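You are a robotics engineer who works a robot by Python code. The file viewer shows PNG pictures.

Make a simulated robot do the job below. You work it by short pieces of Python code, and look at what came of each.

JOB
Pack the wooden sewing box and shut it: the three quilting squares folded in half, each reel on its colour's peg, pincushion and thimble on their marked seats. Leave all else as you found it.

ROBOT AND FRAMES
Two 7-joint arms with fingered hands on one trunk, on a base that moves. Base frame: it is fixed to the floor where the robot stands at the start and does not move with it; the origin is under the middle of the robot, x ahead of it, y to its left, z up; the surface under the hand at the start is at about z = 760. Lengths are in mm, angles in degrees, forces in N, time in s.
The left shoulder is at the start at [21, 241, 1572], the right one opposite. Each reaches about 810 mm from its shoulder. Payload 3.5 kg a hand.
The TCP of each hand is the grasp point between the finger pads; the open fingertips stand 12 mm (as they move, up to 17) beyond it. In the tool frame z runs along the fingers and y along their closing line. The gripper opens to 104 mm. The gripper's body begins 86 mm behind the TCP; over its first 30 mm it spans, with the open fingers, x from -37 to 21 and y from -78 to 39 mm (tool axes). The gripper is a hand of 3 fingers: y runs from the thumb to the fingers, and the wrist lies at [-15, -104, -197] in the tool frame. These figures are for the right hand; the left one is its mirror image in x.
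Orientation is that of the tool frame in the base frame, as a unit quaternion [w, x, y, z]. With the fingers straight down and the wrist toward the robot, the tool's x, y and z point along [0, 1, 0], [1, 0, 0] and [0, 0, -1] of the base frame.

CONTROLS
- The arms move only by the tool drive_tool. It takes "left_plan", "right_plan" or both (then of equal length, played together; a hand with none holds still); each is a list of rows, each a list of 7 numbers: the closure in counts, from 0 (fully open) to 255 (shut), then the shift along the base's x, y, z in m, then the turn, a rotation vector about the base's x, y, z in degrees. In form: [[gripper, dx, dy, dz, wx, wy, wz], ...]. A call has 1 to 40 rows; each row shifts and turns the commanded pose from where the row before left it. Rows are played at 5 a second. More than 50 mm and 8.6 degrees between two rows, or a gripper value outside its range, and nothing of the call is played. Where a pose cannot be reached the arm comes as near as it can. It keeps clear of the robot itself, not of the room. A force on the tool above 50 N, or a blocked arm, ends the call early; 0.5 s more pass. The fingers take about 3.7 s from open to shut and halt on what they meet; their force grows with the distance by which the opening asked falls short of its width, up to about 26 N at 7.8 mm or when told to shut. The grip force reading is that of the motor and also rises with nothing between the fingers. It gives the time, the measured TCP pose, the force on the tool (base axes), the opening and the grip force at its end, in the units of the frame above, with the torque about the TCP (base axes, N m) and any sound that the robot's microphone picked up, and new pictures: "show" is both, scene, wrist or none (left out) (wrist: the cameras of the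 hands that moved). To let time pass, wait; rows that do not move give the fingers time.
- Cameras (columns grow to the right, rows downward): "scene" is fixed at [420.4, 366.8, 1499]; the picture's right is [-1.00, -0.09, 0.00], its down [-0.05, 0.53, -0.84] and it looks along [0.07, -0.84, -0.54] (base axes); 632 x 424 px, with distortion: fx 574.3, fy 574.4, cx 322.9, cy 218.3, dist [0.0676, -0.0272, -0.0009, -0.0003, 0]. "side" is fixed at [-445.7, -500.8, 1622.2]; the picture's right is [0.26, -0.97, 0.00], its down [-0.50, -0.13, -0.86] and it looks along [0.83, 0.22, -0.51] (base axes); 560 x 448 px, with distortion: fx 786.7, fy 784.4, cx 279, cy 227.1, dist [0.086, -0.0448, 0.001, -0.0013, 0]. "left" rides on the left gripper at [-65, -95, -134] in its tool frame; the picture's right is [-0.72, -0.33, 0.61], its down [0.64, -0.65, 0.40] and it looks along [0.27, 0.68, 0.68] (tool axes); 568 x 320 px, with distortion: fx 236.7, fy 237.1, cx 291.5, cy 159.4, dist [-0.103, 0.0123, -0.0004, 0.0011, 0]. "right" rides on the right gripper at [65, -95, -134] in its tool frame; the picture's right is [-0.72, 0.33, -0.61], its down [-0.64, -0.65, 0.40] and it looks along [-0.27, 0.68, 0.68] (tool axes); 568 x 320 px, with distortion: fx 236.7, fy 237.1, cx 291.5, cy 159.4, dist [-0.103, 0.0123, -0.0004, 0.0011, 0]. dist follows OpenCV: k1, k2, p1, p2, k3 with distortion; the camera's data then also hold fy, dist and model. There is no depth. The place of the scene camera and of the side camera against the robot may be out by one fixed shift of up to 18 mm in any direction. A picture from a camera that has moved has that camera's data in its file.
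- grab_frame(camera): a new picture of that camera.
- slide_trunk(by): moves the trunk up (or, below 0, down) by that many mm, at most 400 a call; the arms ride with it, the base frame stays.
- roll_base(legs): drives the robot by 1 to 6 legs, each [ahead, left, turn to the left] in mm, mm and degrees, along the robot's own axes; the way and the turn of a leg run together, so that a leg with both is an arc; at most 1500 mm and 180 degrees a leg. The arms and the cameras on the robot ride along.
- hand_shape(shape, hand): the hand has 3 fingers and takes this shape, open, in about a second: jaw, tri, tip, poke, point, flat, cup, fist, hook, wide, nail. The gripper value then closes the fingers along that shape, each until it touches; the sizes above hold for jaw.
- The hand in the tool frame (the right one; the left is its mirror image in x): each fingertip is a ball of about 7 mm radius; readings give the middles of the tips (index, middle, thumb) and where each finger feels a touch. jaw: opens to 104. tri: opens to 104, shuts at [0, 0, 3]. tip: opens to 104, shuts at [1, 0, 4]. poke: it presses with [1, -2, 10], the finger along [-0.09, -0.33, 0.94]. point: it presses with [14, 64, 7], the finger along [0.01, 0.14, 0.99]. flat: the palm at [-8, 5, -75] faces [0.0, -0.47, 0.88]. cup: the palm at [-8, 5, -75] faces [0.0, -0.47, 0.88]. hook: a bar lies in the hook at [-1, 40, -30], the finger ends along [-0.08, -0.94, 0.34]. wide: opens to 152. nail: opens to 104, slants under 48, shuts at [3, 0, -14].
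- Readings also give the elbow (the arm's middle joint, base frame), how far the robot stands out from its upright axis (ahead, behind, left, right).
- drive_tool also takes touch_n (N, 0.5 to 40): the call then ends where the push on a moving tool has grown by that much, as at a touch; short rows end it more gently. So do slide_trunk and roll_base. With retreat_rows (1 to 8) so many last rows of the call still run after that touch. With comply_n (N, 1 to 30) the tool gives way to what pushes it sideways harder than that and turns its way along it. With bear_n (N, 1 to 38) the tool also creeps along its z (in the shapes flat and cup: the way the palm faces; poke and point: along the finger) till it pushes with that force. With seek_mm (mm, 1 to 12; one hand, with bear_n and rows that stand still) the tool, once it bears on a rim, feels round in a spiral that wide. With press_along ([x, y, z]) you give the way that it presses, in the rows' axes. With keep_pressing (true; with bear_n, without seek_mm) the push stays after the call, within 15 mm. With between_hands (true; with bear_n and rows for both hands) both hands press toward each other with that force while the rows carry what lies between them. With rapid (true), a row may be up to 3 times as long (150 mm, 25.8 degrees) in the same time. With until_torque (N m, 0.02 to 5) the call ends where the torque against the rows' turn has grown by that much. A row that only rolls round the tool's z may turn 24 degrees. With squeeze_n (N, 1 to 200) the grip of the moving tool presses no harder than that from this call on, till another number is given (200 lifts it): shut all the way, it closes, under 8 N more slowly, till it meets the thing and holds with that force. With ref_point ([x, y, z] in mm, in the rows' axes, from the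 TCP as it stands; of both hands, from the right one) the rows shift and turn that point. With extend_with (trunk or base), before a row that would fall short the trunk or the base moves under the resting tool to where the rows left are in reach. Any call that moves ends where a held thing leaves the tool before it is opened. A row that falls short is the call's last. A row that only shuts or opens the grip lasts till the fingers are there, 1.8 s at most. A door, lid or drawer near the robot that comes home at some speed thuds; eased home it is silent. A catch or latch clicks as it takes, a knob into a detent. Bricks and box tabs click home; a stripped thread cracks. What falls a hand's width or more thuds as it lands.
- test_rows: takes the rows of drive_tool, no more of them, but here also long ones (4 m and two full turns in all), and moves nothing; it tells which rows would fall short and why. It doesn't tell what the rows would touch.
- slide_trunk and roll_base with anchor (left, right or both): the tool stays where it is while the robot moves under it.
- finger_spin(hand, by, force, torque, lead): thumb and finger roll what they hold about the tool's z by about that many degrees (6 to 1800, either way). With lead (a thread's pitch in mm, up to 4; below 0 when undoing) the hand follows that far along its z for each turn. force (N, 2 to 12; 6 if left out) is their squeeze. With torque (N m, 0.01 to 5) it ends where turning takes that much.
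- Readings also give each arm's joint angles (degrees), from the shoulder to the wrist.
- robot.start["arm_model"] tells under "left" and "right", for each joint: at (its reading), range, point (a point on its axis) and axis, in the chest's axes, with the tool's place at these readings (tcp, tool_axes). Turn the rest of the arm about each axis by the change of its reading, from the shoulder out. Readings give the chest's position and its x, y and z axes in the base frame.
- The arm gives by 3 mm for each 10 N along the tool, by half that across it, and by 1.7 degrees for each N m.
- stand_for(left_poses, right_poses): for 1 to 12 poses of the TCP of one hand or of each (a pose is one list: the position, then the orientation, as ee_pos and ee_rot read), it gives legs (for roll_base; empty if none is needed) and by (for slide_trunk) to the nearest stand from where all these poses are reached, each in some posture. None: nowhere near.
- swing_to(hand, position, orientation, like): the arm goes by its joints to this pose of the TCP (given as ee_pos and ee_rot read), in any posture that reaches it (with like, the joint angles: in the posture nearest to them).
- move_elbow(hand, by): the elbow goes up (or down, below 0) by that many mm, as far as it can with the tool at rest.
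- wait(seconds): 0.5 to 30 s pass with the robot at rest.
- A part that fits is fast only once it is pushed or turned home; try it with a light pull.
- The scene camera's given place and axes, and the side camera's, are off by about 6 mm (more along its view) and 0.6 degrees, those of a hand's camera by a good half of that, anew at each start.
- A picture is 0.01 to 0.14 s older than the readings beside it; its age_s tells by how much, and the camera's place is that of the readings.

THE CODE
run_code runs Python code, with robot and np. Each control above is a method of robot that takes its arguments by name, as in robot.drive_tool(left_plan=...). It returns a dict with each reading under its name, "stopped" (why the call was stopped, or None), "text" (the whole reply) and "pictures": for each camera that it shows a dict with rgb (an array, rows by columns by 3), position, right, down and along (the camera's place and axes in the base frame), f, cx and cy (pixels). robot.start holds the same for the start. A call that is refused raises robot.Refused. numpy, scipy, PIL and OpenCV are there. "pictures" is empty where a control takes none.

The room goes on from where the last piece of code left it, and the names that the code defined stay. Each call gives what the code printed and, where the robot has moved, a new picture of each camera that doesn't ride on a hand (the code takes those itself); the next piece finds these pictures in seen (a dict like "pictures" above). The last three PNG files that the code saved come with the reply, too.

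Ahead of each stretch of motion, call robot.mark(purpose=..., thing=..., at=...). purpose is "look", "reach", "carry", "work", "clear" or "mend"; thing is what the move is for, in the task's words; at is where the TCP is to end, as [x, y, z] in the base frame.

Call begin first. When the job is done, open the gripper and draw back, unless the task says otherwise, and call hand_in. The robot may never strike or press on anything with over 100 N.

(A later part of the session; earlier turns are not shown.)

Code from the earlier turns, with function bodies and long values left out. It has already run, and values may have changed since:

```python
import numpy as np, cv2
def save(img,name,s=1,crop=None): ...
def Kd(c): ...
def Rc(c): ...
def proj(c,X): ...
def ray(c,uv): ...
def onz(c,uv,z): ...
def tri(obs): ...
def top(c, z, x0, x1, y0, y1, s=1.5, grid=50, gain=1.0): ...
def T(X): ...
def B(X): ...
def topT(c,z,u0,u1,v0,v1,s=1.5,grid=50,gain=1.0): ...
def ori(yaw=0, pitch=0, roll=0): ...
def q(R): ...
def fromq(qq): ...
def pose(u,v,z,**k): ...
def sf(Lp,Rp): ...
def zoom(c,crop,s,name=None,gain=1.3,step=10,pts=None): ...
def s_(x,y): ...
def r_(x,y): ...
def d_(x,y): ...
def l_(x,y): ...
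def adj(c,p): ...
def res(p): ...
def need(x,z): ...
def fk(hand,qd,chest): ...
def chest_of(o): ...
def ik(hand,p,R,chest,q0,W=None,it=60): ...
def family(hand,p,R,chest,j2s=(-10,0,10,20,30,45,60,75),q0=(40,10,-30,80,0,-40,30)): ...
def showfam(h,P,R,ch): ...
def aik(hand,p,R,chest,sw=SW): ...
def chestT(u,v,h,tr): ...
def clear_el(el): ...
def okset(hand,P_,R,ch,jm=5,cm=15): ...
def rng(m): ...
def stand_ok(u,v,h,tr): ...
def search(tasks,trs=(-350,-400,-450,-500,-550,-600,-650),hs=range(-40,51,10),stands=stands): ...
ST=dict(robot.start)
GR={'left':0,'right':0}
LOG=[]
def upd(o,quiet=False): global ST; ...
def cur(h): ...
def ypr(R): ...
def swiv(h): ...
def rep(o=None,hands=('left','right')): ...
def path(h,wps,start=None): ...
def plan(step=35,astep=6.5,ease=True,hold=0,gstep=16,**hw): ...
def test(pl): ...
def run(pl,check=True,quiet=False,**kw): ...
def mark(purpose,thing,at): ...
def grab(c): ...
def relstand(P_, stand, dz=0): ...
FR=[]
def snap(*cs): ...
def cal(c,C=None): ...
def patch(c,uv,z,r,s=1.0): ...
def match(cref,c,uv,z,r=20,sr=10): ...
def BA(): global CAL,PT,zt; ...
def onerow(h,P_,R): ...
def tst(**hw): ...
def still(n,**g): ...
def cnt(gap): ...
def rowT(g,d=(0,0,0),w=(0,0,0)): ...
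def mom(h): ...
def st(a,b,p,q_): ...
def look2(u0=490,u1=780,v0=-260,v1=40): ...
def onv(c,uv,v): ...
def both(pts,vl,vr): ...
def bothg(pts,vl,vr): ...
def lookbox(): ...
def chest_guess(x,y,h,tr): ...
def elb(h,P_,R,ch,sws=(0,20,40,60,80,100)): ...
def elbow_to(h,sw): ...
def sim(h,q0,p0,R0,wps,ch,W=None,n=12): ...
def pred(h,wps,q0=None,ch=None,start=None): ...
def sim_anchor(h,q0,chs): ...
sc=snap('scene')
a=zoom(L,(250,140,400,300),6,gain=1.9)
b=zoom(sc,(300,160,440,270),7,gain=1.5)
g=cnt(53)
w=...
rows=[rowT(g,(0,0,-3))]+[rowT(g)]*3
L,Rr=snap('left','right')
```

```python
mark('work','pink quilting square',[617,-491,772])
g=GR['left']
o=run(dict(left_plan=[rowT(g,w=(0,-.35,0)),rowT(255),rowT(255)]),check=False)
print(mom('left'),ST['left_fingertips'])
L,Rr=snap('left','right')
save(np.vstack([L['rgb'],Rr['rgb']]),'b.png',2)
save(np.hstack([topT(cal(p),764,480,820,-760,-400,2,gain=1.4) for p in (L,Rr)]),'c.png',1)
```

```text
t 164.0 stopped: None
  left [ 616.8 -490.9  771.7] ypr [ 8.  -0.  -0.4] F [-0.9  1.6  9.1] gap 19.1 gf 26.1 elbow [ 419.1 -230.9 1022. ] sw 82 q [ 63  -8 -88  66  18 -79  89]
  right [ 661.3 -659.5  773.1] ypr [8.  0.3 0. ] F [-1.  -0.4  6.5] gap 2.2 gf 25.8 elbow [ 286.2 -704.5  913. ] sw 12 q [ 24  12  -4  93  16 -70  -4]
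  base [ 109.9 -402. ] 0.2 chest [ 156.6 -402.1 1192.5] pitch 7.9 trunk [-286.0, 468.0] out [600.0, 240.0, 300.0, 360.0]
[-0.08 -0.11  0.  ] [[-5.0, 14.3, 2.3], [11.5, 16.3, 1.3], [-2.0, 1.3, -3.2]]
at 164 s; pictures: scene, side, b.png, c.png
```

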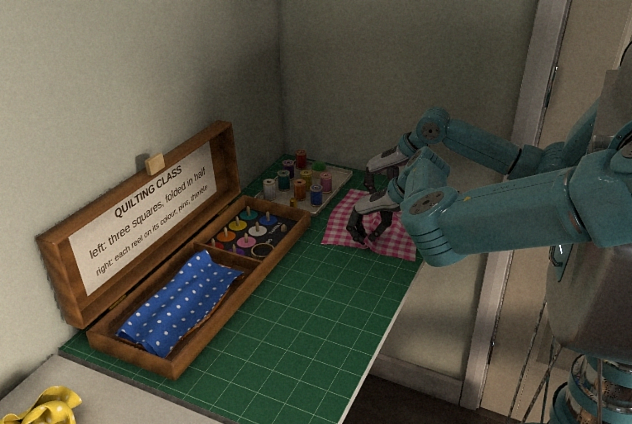

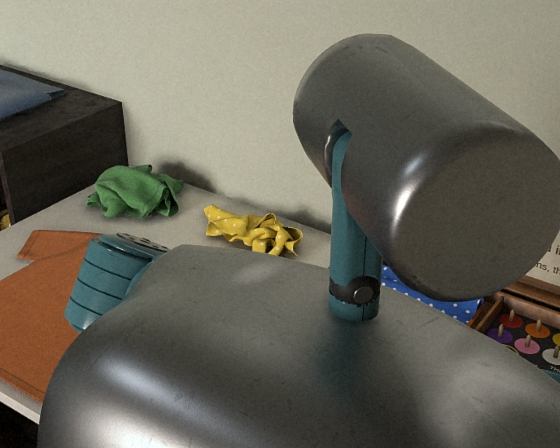

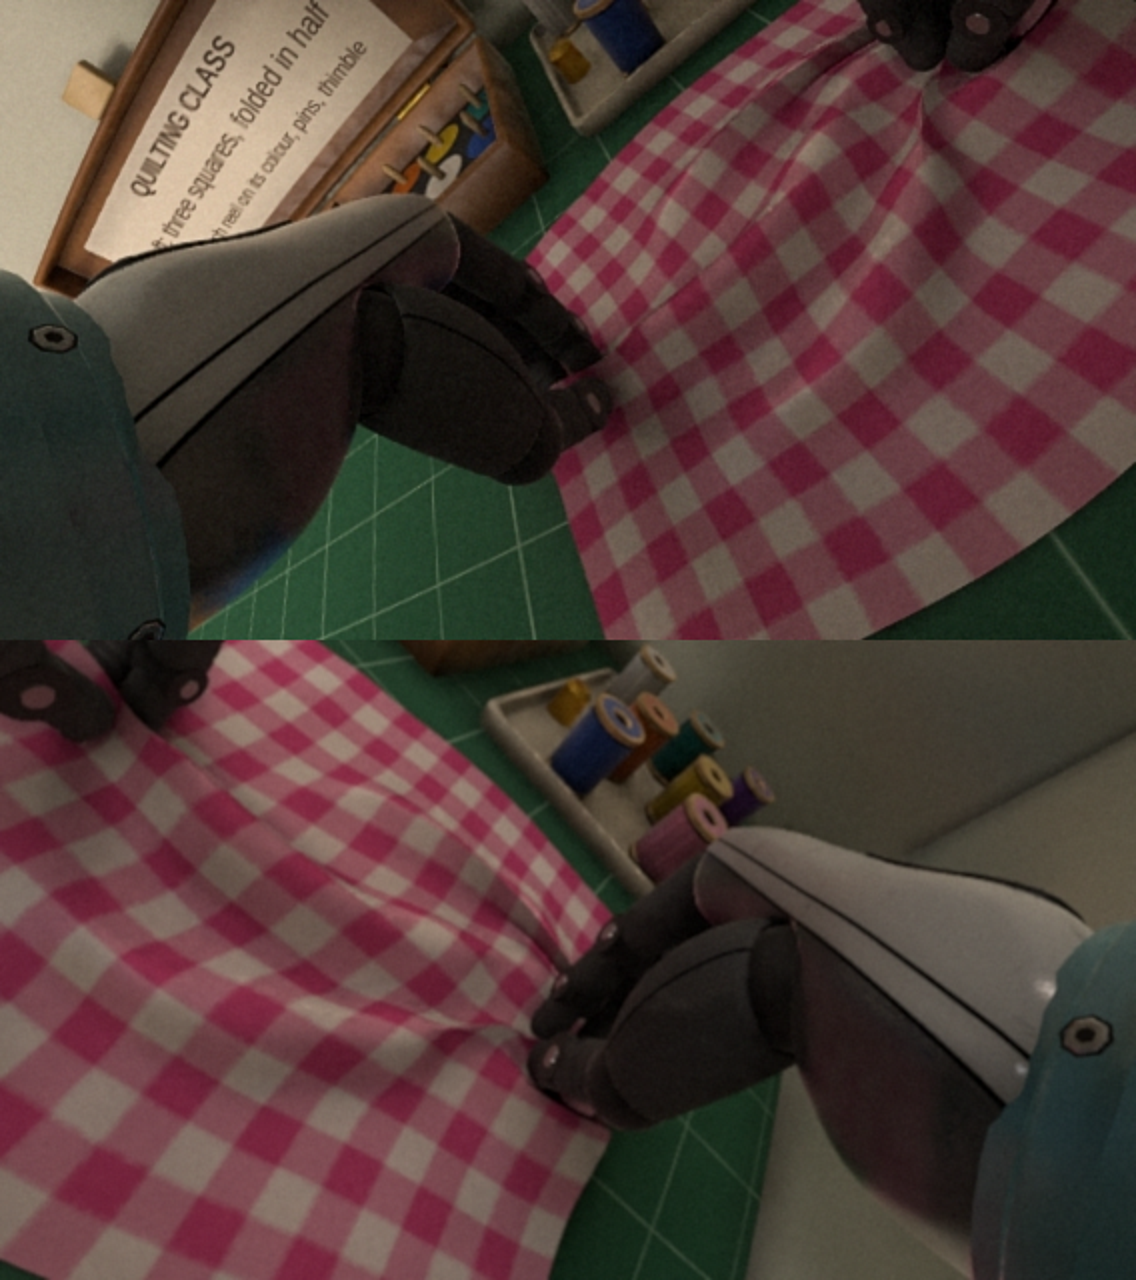

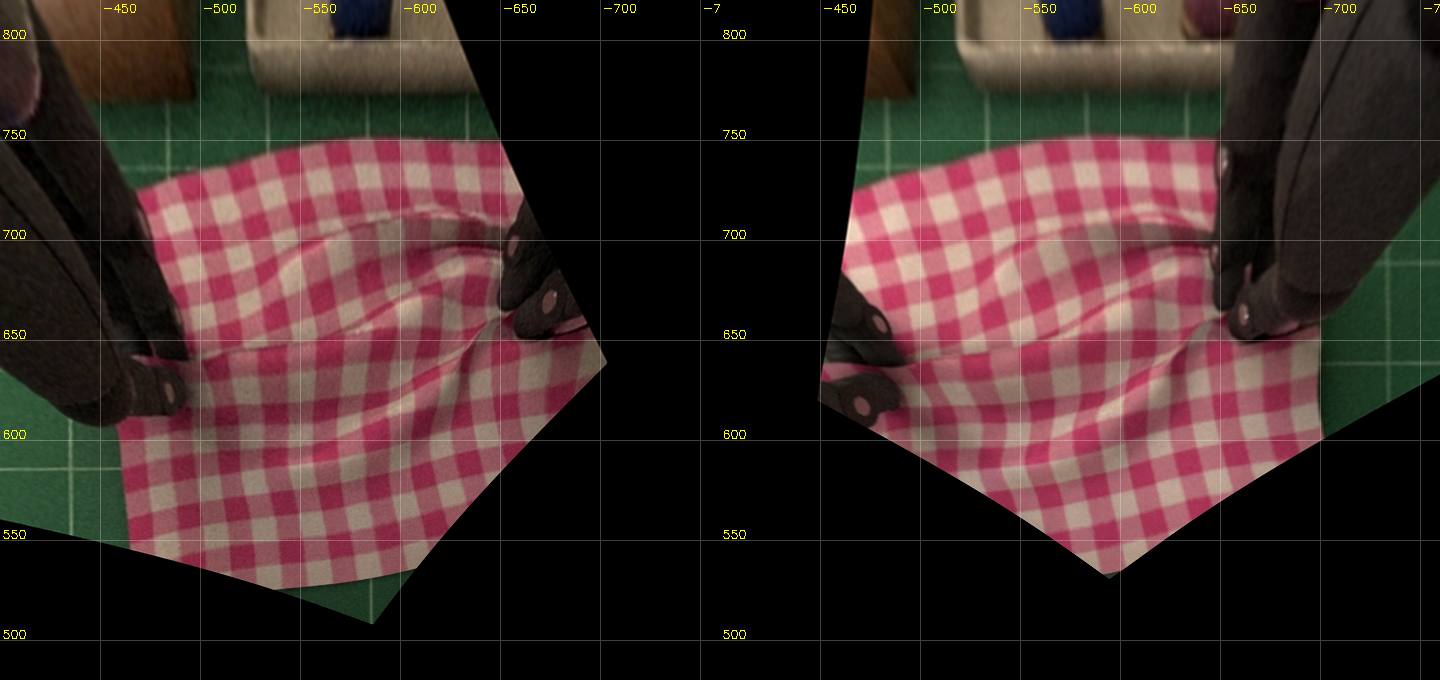

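```python
GR['left']=255; GR['right']=255
wl=[([618,-490.5,800],ori(yaw=8)),([626,-488,850],ori(yaw=5)),([637,-484,890],ori(yaw=0))]
wr=[([660,-659,801],ori(yaw=8)),([653,-658,851],ori(yaw=5)),([644,-656,890],ori(yaw=0))]
pred('left',wl); pred('right',wr)
for i,s in enumerate(LOG[44:58]):
    print(44+i,s['t'],T(s['left_ee_pos']).round(),T(s['right_ee_pos']).round(),s['left_finger_gap'],s['right_finger_gap'],T([*s['robot x, y, heading'][:2],0]).round(),round(s['robot x, y, heading'][2]+20.3,1),T(s['right_elbow']).round(),T(s['left_elbow']).round(),s['trunk travel left (down, up)'])
mark('carry','pink quilting square',[637,-484,890])
o=run(plan(left=wl,right=wr,step=[10,16,18]))
L,Rr=snap('left','right')
save(np.vstack([L['rgb'],Rr['rgb']]),'b.png',2)
```

```text
left elbow end [ 452. -201. 1073.] min v -230.0 min z 1023.1 q end [ 74.  -2. -80.  80.  28. -88.  78.] joint margin [ 96.  15.  59.  64. 136.  27.  83.] err 0.0
right elbow end [ 313. -700.  925.] min v -706.4 min z 913.6 q end [ 29.  11.  -3. 111.  10. -94.   7.] joint margin [ 90.  34. 144.  33. 148.  21. 165.] err 0.0
44 104.4 [ 634. -302.  770.] [ 631. -474.  771.] 14.0 12.6 [ 109. -408.    0.] 14.8 [ 321. -667.  903.] [ 304. -121.  956.] [-286.0, 468.0]
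45 107.9 [ 658. -279.  887.] [ 659. -453.  887.] 0.0 0.0 [ 109. -408.    0.] 14.8 [ 384. -630.  925.] [ 337. -107.  990.] [-286.0, 468.0]
46 111.7 [735. -62. 897.] [ 735. -235.  896.] 0.0 0.0 [ 109. -408.    0.] 14.8 [ 481. -498. 1055.] [ 336.  -21. 1033.] [-286.0, 468.0]
47 113.4 [785. -61. 878.] [ 784. -233.  879.] 0.0 0.0 [ 109. -408.    0.] 14.8 [ 486. -479. 1081.] [ 360.  -49. 1047.] [-286.0, 468.0]
48 117.8 [785. -60. 878.] [ 785. -234.  879.] 0.0 0.0 [ 109. -408.    0.] 14.8 [ 613. -494.  914.] [447.  28. 857.] [-51.0, 703.0]
49 120.7 [892. -61. 806.] [ 892. -234.  806.] 0.0 0.0 [ 109. -408.    0.] 14.8 [ 606. -472.  939.] [496. -52. 922.] [-51.0, 703.0]
50 123.2 [849. -63. 864.] [ 850. -236.  865.] 40.7 38.9 [ 109. -408.    0.] 14.8 [ 616. -498.  961.] [481. -15. 901.] [-51.0, 703.0]
51 125.1 [ 745. -125.  885.] [ 744. -329.  885.] 47.2 87.3 [ 109. -408.    0.] 14.8 [ 628. -613.  991.] [467.  -3. 867.] [-51.0, 703.0]
52 129.3 [ 746. -126.  885.] [ 745. -329.  884.] 47.2 87.5 [ 109. -408.    0.] 14.8 [ 534. -604. 1126.] [ 354.  -50. 1037.] [-286.0, 468.0]
53 131.4 [ 746. -126.  886.] [ 745. -330.  884.] 47.2 87.5 [ 109. -408.    0.] 14.8 [ 429. -520.  975.] [ 354.  -49. 1036.] [-286.0, 468.0]
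54 133.3 [ 690. -145.  860.] [ 675. -475.  845.] 47.2 95.0 [ 109. -408.    0.] 14.8 [ 393. -684.  937.] [ 319.  -33. 1002.] [-286.0, 468.0]
55 134.3 [ 690. -145.  861.] [ 675. -475.  845.] 47.2 95.0 [ 109. -408.    0.] 14.8 [ 362. -633.  914.] [ 320.  -34. 1003.] [-286.0, 468.0]
56 136.4 [ 690. -145.  860.] [ 637. -558.  779.] 47.2 95.0 [ 109. -408.    0.] 14.8 [ 298. -704.  905.] [ 319.  -33. 1002.] [-286.0, 468.0]
57 137.8 [ 689. -144.  860.] [ 637. -559.  771.] 47.2 94.0 [ 109. -408.    0.] 14.8 [ 293. -704.  904.] [ 319.  -33. 1002.] [-286.0, 468.0]
t 166.7 stopped: None
  left [ 636.4 -483.5  885.3] ypr [ 0.1 -0.6  0.3] F [ 0.1 -0.3  0. ] gap 10.4 gf 26.3 elbow [ 461.8 -199.2 1093. ] sw 91 q [ 79  -2 -87  79  35 -85  82]
  right [ 643.5 -655.7  885.7] ypr [-0.1 -0.3  0.1] F [ 0.5 -0.  -0.1] gap 0.0 gf 26.5 elbow [ 312.5 -715.   927. ] sw 14 q [ 29  14  -5 111  12 -94  10]
  base [ 110. -402.] 0.2 chest [ 158.  -402.5 1192.3] pitch 8.0 trunk [-286.0, 468.0] out [580.0, 240.0, 300.0, 370.0]
at 167 s; pictures: scene, side, b.png
```

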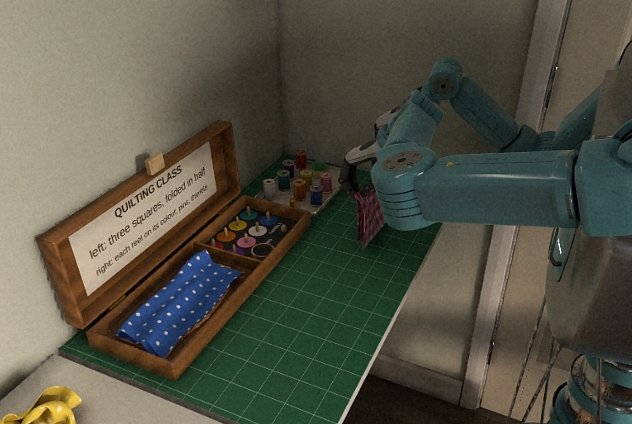

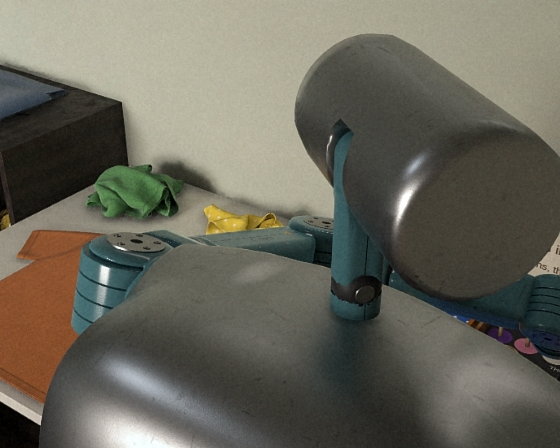

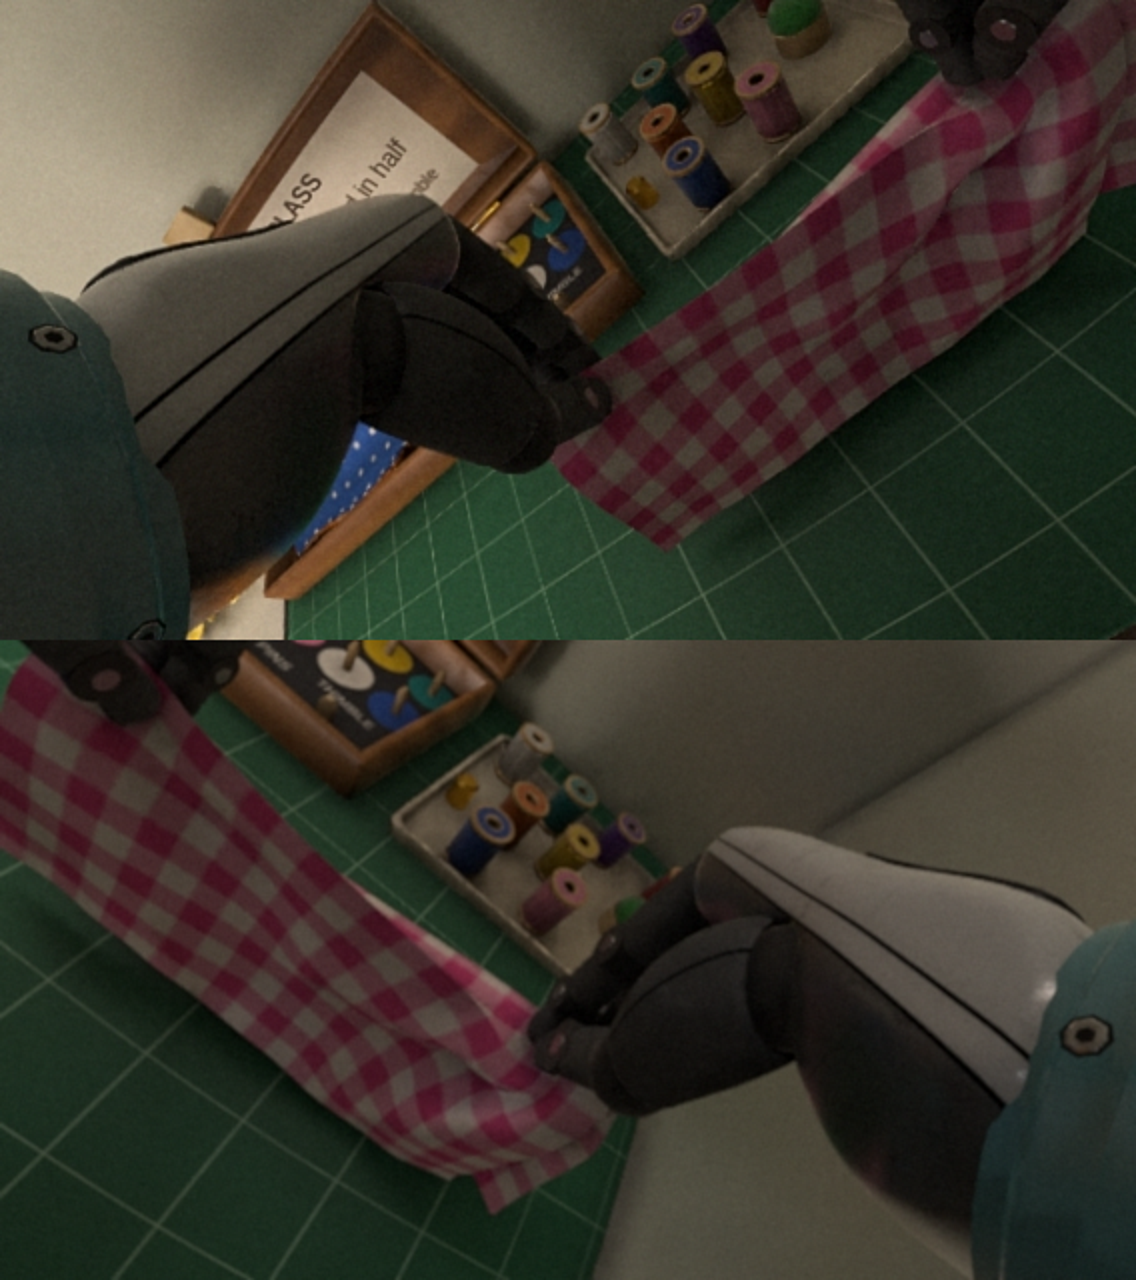

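```python
sc=snap('scene')
a=zoom(L,(380,0,568,200),5,gain=1.9); b=zoom(Rr,(150,110,340,300),5,gain=2.2); c=zoom(sc,(330,150,420,260),8,gain=1.8)
save(a,'a.png',1); save(b,'b.png',1); save(c,'c.png',1)
print(ST['left_fingertips'],ST['right_fingertips'])
```

```text
[[-4.0, 15.6, 3.8], [10.8, 13.0, 2.0], [-0.6, 2.2, -1.5]] [[5.6, 1.8, 3.9], [-11.6, 3.3, 1.7], [0.9, -3.2, 0.9]]
at 169 s; pictures: a.png, b.png, c.png
```

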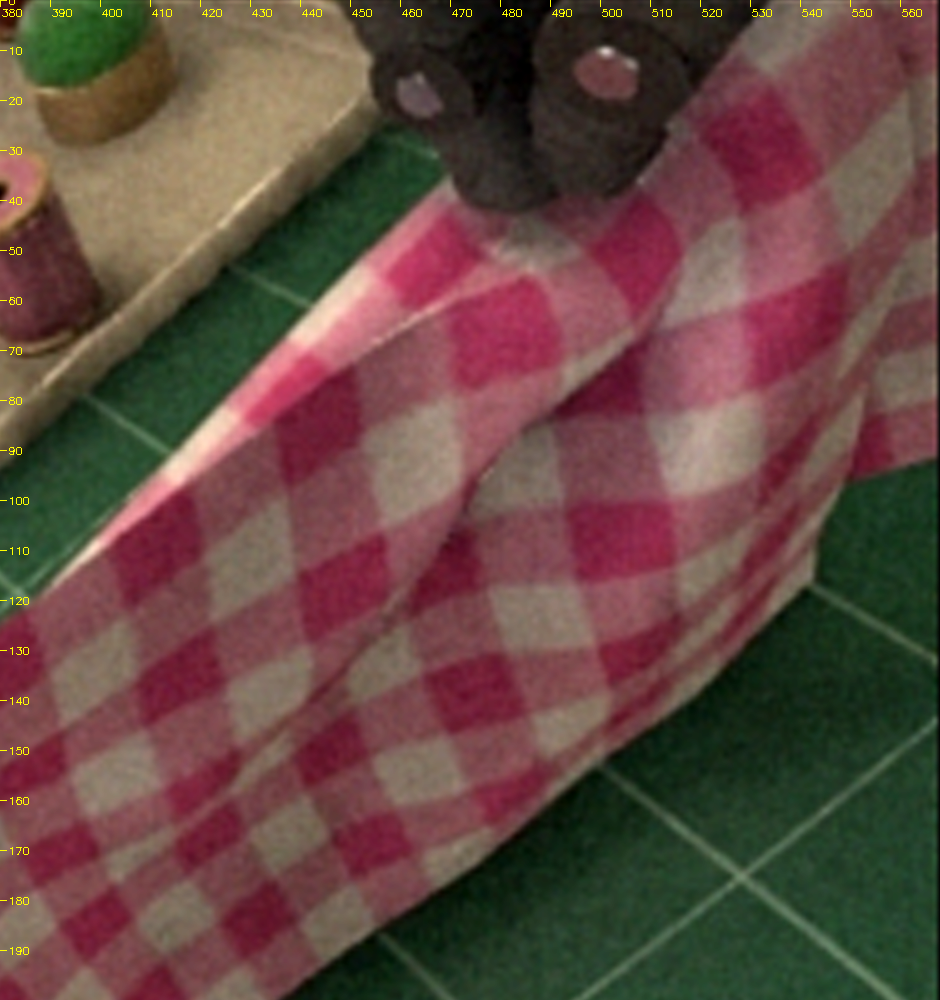

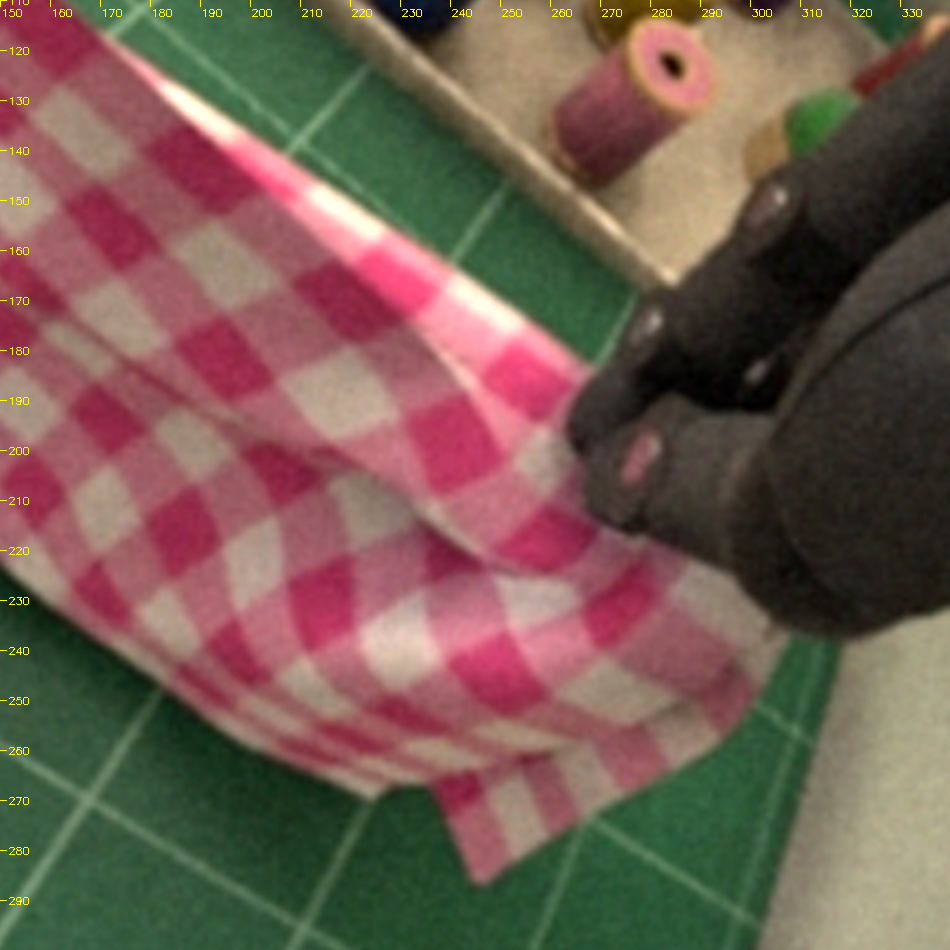

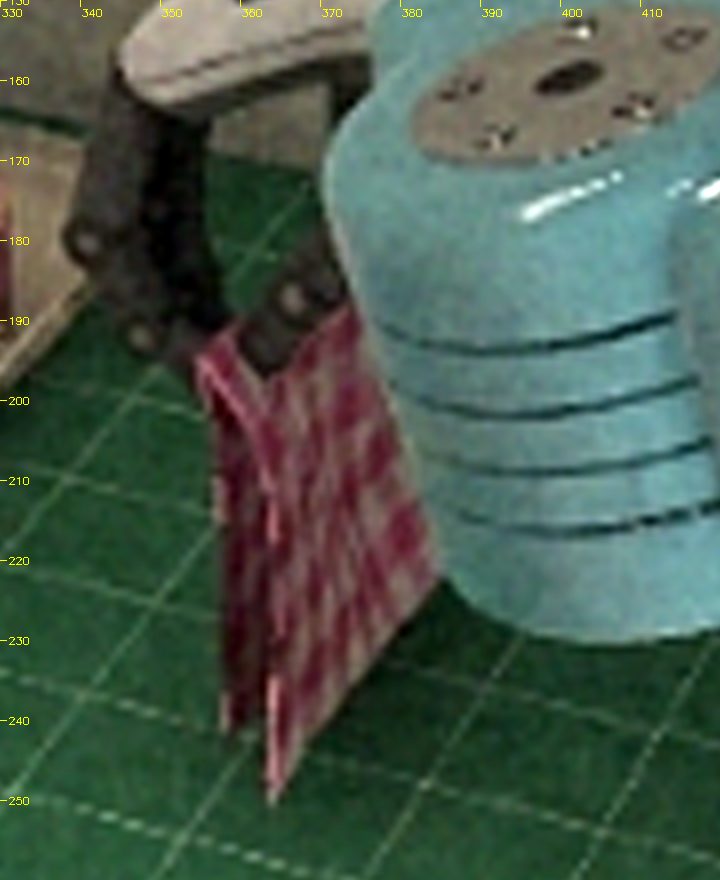

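```python
print(st(L,Rr,(1086,234),(450,1178)))
print(st(L,Rr,(1102,190),(474,1176)))
# top edge / checks
print(st(L,Rr,(2*478,2*66),(2*240,640+2*199)))
print(st(L,Rr,(2*506,2*49),(2*259,640+2*218)))
print(st(L,Rr,(2*466,2*51),(2*255,640+2*186)))
X,e=tri([(cal(L),l_(668,549)),(cal(sc),(364,250.5))]); print('near left corner',T(X),e)
for vv in (-440,-450,-460): print(T(onv(cal(sc),(358.5,242),vv)) if False else '', end='')
```

```text
(array([ 617.6, -684.1,  765.1]), [array([0.5, 0.3]), array([ 0.2, -0.4])])
(array([ 613. , -678.4,  809.4]), [array([1.1, 0.5]), array([ 0.3, -0.9])])
(array([ 632.8, -630.8,  877.5]), [array([1. , 0.6]), array([ 0.5, -0.9])])
(array([ 631. , -650.8,  874.7]), [array([0.4, 0.2]), array([ 0.2, -0.4])])
(array([ 646.3, -634.6,  880.4]), [array([0.1, 0.1]), array([ 0.1, -0.1])])
near left corner [ 611.4 -435.8  780.9] [array([-0.6, -0.8]), array([0.4, 0.2])]
at 169 s; pictures: none, as the robot has not moved
```

```python
mark('carry','pink quilting square',[785,-61,880])
o=upd(robot.roll_base(legs=[[0,0,14.7]]))
wl=[([680,-215,901],ori(yaw=8,pitch=2)),([728,-61,901],ori(pitch=6))]
wr=[([712,-384,901],ori(yaw=8,pitch=2)),([735,-233,901],ori(pitch=6))]
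pred('left',wl); pred('right',wr)
L,Rr=snap('left','right')
save(np.vstack([L['rgb'],Rr['rgb']]),'b.png',2)
```

```text
t 170.4 stopped: None
  left [ 639.6 -347.7  885.1] ypr [14.7 -0.7  0.3] F [ 0.3 -0.2 -0.1] gap 6.8 gf 25.7 elbow [ 398.4 -117.1 1093. ] sw 91 q [ 79  -2 -87  79  35 -85  82]
  right [ 690.2 -512.7  885.6] ypr [14.6 -0.4  0.2] F [0.3 0.  0.2] gap 0.0 gf 25.9 elbow [ 384.5 -653.2  927. ] sw 14 q [ 29  14  -5 111  12 -94  10]
  base [ 106.6 -405.7] 14.7 chest [ 156.4 -390.  1192.3] pitch 8.0 trunk [-286.0, 468.0] out [580.0, 240.0, 300.0, 370.0]
left elbow end [ 338.   38. 1118.] min v -107.1 min z 1093.9 q end [ 82.  30. -82.  69.  56. -46.  33.] joint margin [ 88.  23.  60.  59. 108.  31.  91.] err 0.0
right elbow end [ 430. -452. 1024.] min v -645.7 min z 928.0 q end [ 57. -19. -27.  58. -23. -79.  47.] joint margin [ 96.   4. 120.  34. 141.  21. 125.] err 0.0
at 171 s; pictures: scene, side, b.png
```

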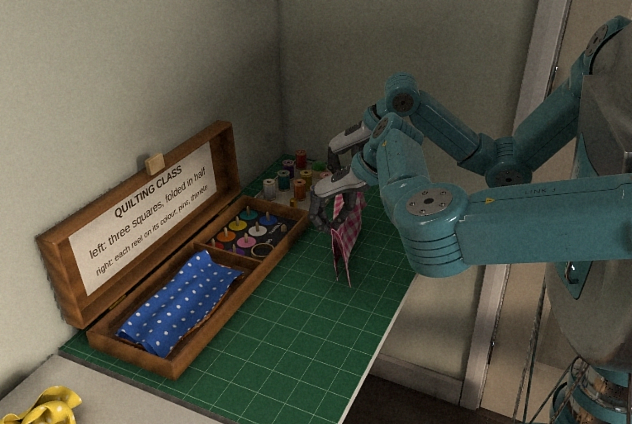

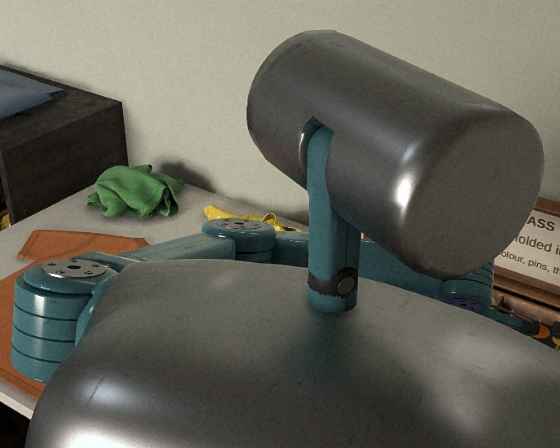

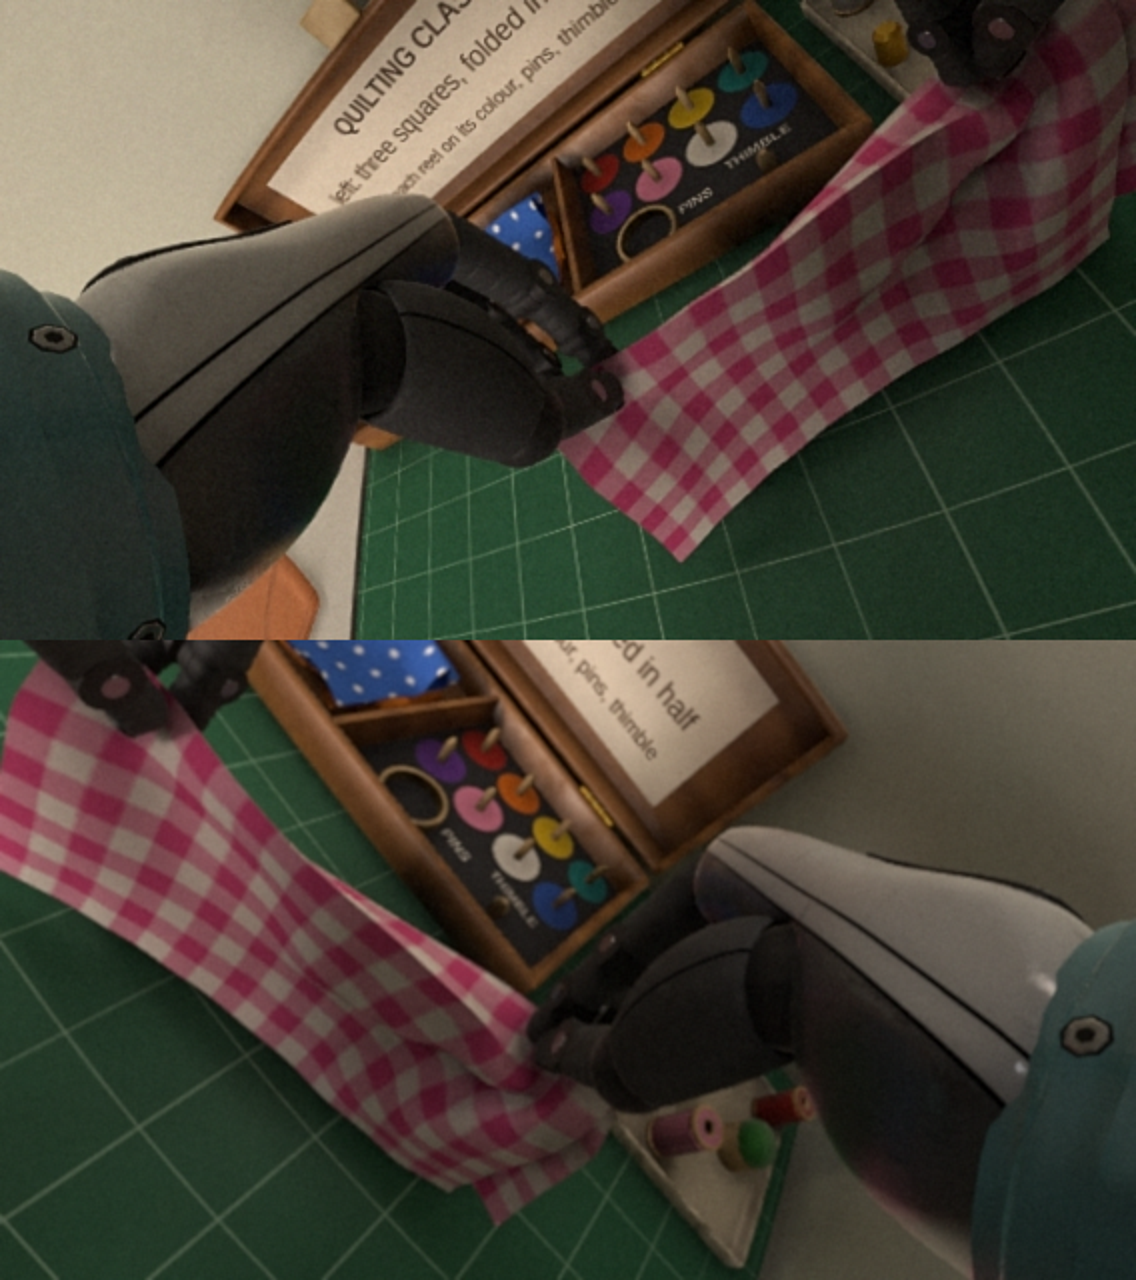

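```python
iPeg=len(FR)-2; print(iPeg,ST['left_fingertips'],ST['right_fingertips'])
wl=[([678,-215,898],ori(yaw=8,pitch=2)),([724,-75,900],ori(yaw=1,pitch=6)),([779,-61,880],ori(pitch=13))]
wr=[([707,-384.5,898],ori(yaw=8,pitch=2)),([732,-247,900],ori(yaw=1,pitch=6)),([785,-233,880],ori(pitch=13))]
pred('left',wl); pred('right',wr)
o=run(plan(left=wl,right=wr,step=[22,22,14]))
L,Rr=snap('left','right')
save(np.vstack([L['rgb'],Rr['rgb']]),'b.png',2)
```

```text
106 [[-12.0, 14.4, 3.9], [11.3, 11.1, 1.6], [-7.6, 1.4, 0.9]] [[6.8, 3.0, 3.7], [-11.6, 3.3, 1.7], [1.4, -1.9, 1.1]]
left elbow end [ 362.   -2. 1103.] min v -107.0 min z 1093.7 q end [ 80.  21. -82.  51.  55. -33.  28.] joint margin [ 88.  23.  60.  49. 109.  31.  91.] err 0.0
right elbow end [ 445. -450. 1046.] min v -645.8 min z 927.8 q end [ 62. -19. -28.  41. -26. -64.  55.] joint margin [ 96.   4. 119.  34. 138.  21. 117.] err 0.0
t 176.4 stopped: None
  left [779.4 -61.5 880.2] ypr [-0.  12.9 -0.2] F [0.1 1.1 1.3] gap 5.9 gf 26.8 elbow [ 361.4   -2.8 1102. ] sw 83 q [ 80  21 -82  51  55 -33  27]
  right [ 785.  -232.7  880.1] ypr [ 0.3 12.8 -0.1] F [ 0.1 -0.1  0.4] gap 0.0 gf 25.4 elbow [ 481.6 -477.6 1078. ] sw 69 q [ 73  -9 -67  41   8 -66  71]
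  base [ 106.6 -405.7] 14.7 chest [ 156.3 -390.1 1192.7] pitch 7.9 trunk [-286.0, 468.0] out [780.0, 240.0, 390.0, 300.0]
at 177 s; pictures: scene, side, b.png
```

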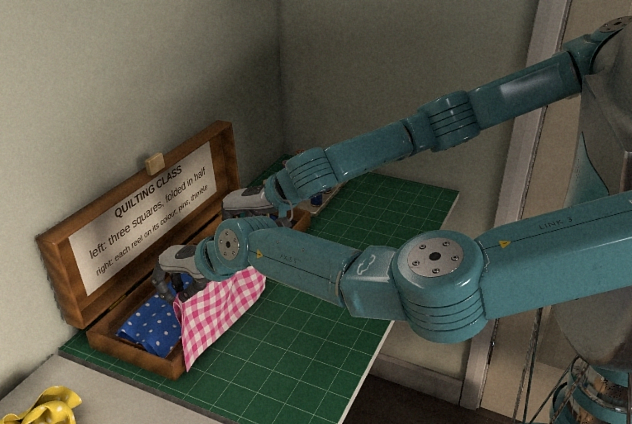

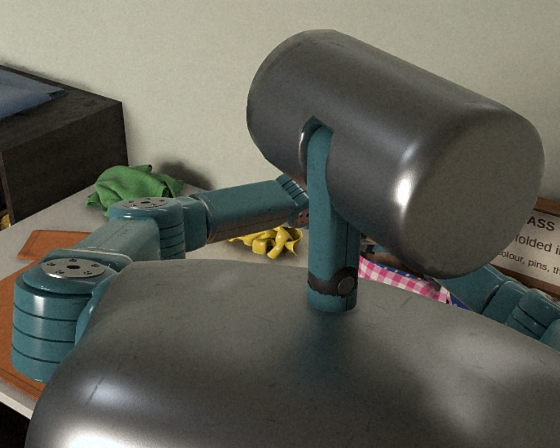

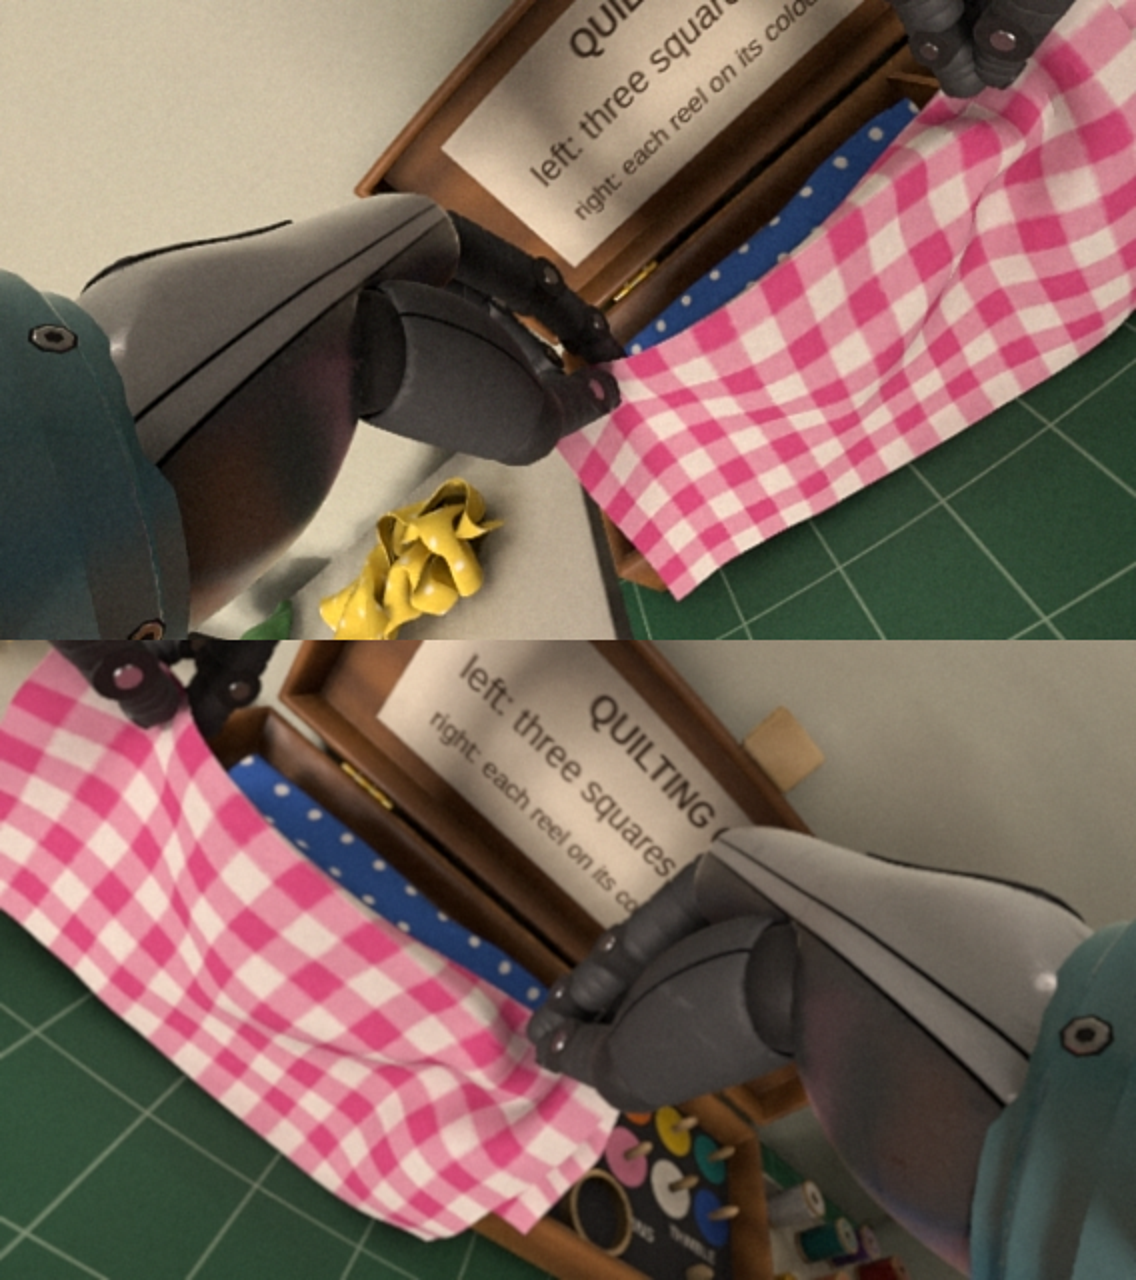

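```python
sc=snap('scene')
c=zoom(sc,(150,240,290,390),7,gain=1.1); save(c,'c.png',1)
b=zoom(Rr,(170,170,330,320),6,gain=1.2); save(b,'a.png',1)
X,e=tri([(cal(L),l_(680,600)),(cal(sc),(187,372.5))]); print('near left corner',T(X),e)
for z in (780,800,820): print(z,T(onz(cal(Rr),l_(527,1233-640),z)),T(onz(cal(Rr),l_(430,1241-640),z)))
for z in (860,870,880): print(z,T(onz(cal(Rr),l_(619,1110-640),z)),T(onz(cal(L),l_(558,442),z)))
```

```text
near left corner [752.  -12.5 774.5] [array([-0. , -0.1]), array([0., 0.])]
780 [[ 771.7 -302.5  780. ]] [[ 745.  -255.9  780. ]]
800 [[ 761.5 -290.2  800. ]] [[ 737.3 -248.   800. ]]
820 [[ 751.3 -277.8  820. ]] [[ 729.6 -240.1  820. ]]
860 [[ 799.9 -282.   860. ]] [[799.9 -24.2 860. ]]
870 [[ 789.5 -273.6  870. ]] [[788.9 -31.9 870. ]]
880 [[ 779.1 -265.2  880. ]] [[777.8 -39.5 880. ]]
at 177 s; pictures: c.png, a.png
```

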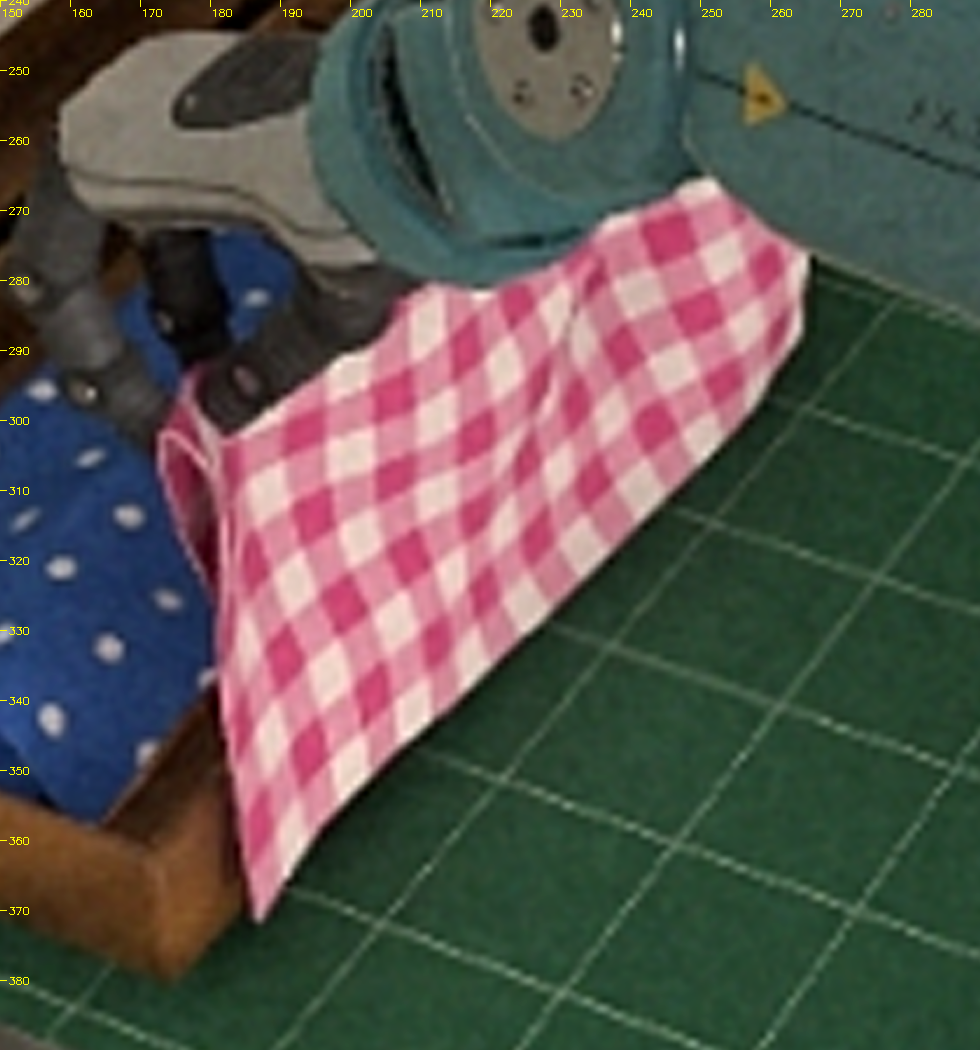

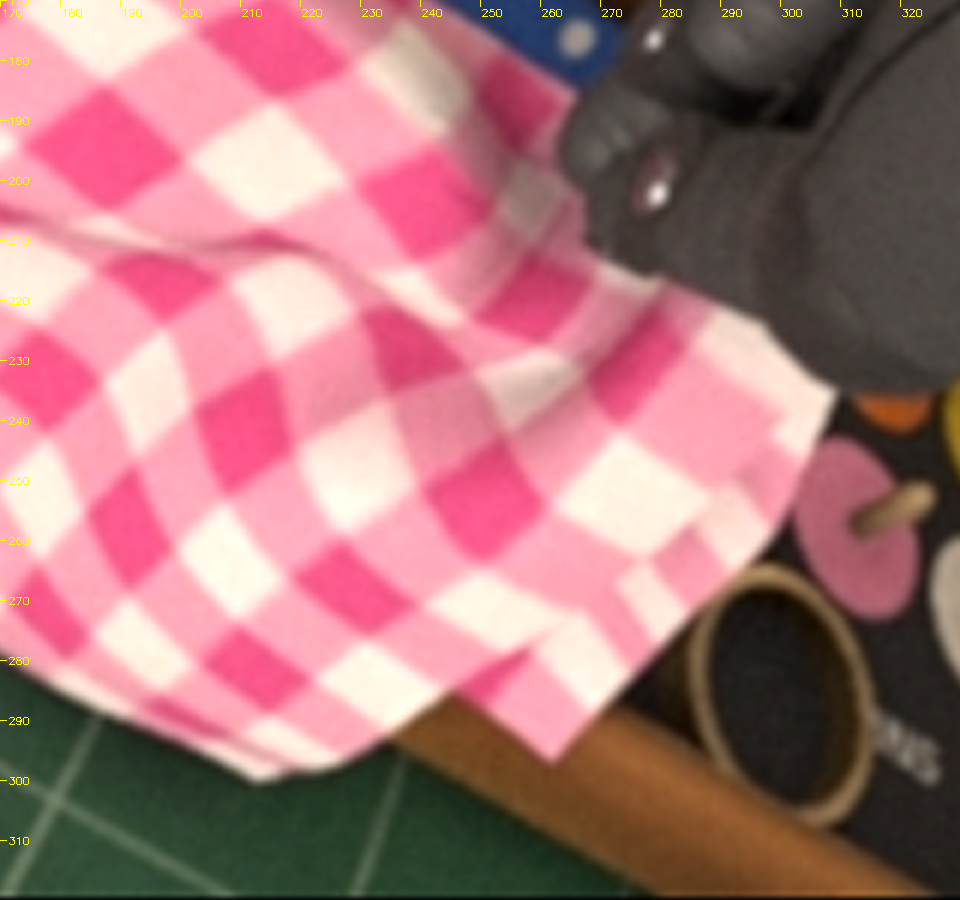

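```python
o=upd(robot.slide_trunk(by=-245,anchor='both'))
wl=[([823,-59,861],ori(pitch=11)),([864,-58,834],ori(pitch=9)),([882,-58,820],ori(pitch=8))]
wr=[([832,-231,861],ori(pitch=11)),([876,-230,834],ori(pitch=9)),([895,-230,820],ori(pitch=8))]
pred('left',wl); pred('right',wr)
pl=plan(left=wl,right=wr,step=[12,11,8])
print(test(pl))
print(tst(right=([908,-230,814],ori(pitch=8))))
```

```text
t 181.0 stopped: None
  left [778.8 -60.9 880.4] ypr [ 0.  13.  -0.1] F [0.5 0.9 1. ] gap 5.9 gf 26.5 elbow [412.   96.9 951. ] sw 80 q [115  38 -70  92  60 -71  39]
  right [ 785.  -233.   880.3] ypr [-0.1 12.9  0. ] F [0.2 0.1 0.3] gap 0.0 gf 26.2 elbow [ 612.4 -482.5  900. ] sw 85 q [ 104   -2  -53   83   16 -112   62]
  base [ 106.6 -405.7] 14.7 chest [ 253.4 -364.1  947.4] pitch 24.6 trunk [-41.0, 713.0] out [780.0, 240.0, 480.0, 300.0]
left elbow end [481.   6. 944.] min v 5.8 min z 944.3 q end [114.  16. -72.  49.  64. -60.  18.] joint margin [ 55.  39.  75.  47. 100.  45. 134.] err 0.0
right elbow end [ 604. -459.  918.] min v -483.0 min z 899.7 q end [107.  -7. -52.  46.  18. -84.  53.] joint margin [ 63.  16.  94.  44. 146.   4. 110.] err 0.0
every row is in reach
left fingertips at the last pose, as now bent (base frame): [[815.0, -376.0, 817.0], [820.0, -354.0, 820.0], [807.0, -366.0, 820.0]]
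right fingertips at the last pose, as now bent (base frame): [[765.0, -521.0, 816.0], [758.0, -538.0, 818.0], [758.0, -524.0, 818.0]]
every row is in reach
at 181 s; pictures: scene, side
```

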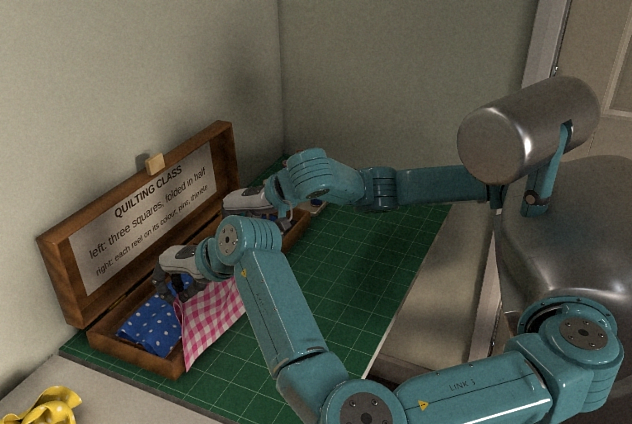

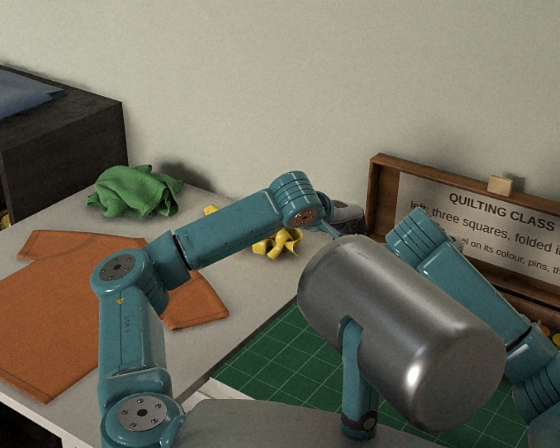

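```python
mark('carry','pink quilting square',[882,-58,820])
o=run(pl)
L,Rr,sc=snap('left','right','scene')
save(np.vstack([L['rgb'],Rr['rgb']]),'b.png',2)
c=zoom(sc,(90,220,290,390),5,gain=1.1); save(c,'c.png',1)
```

```text
t 184.2 stopped: None
  left [881.7 -58.  819.5] ypr [ 0.1  8.2 -0. ] F [0.1 0.9 0.8] gap 5.9 gf 26.4 elbow [480.7   6.2 943. ] sw 79 q [113  16 -71  49  63 -60  19]
  right [ 894.9 -230.1  819.4] ypr [ 0.1  8.3 -0.1] F [-0.2  0.5 -0.2] gap 0.0 gf 26.0 elbow [ 610.5 -471.5  939. ] sw 90 q [113  -3 -68  46  34 -81  60]
  base [ 106.6 -405.7] 14.7 chest [ 252.9 -364.4  947.7] pitch 24.6 trunk [-41.0, 713.0] out [890.0, 240.0, 370.0, 300.0]
at 184 s; pictures: scene, side, b.png, c.png
```

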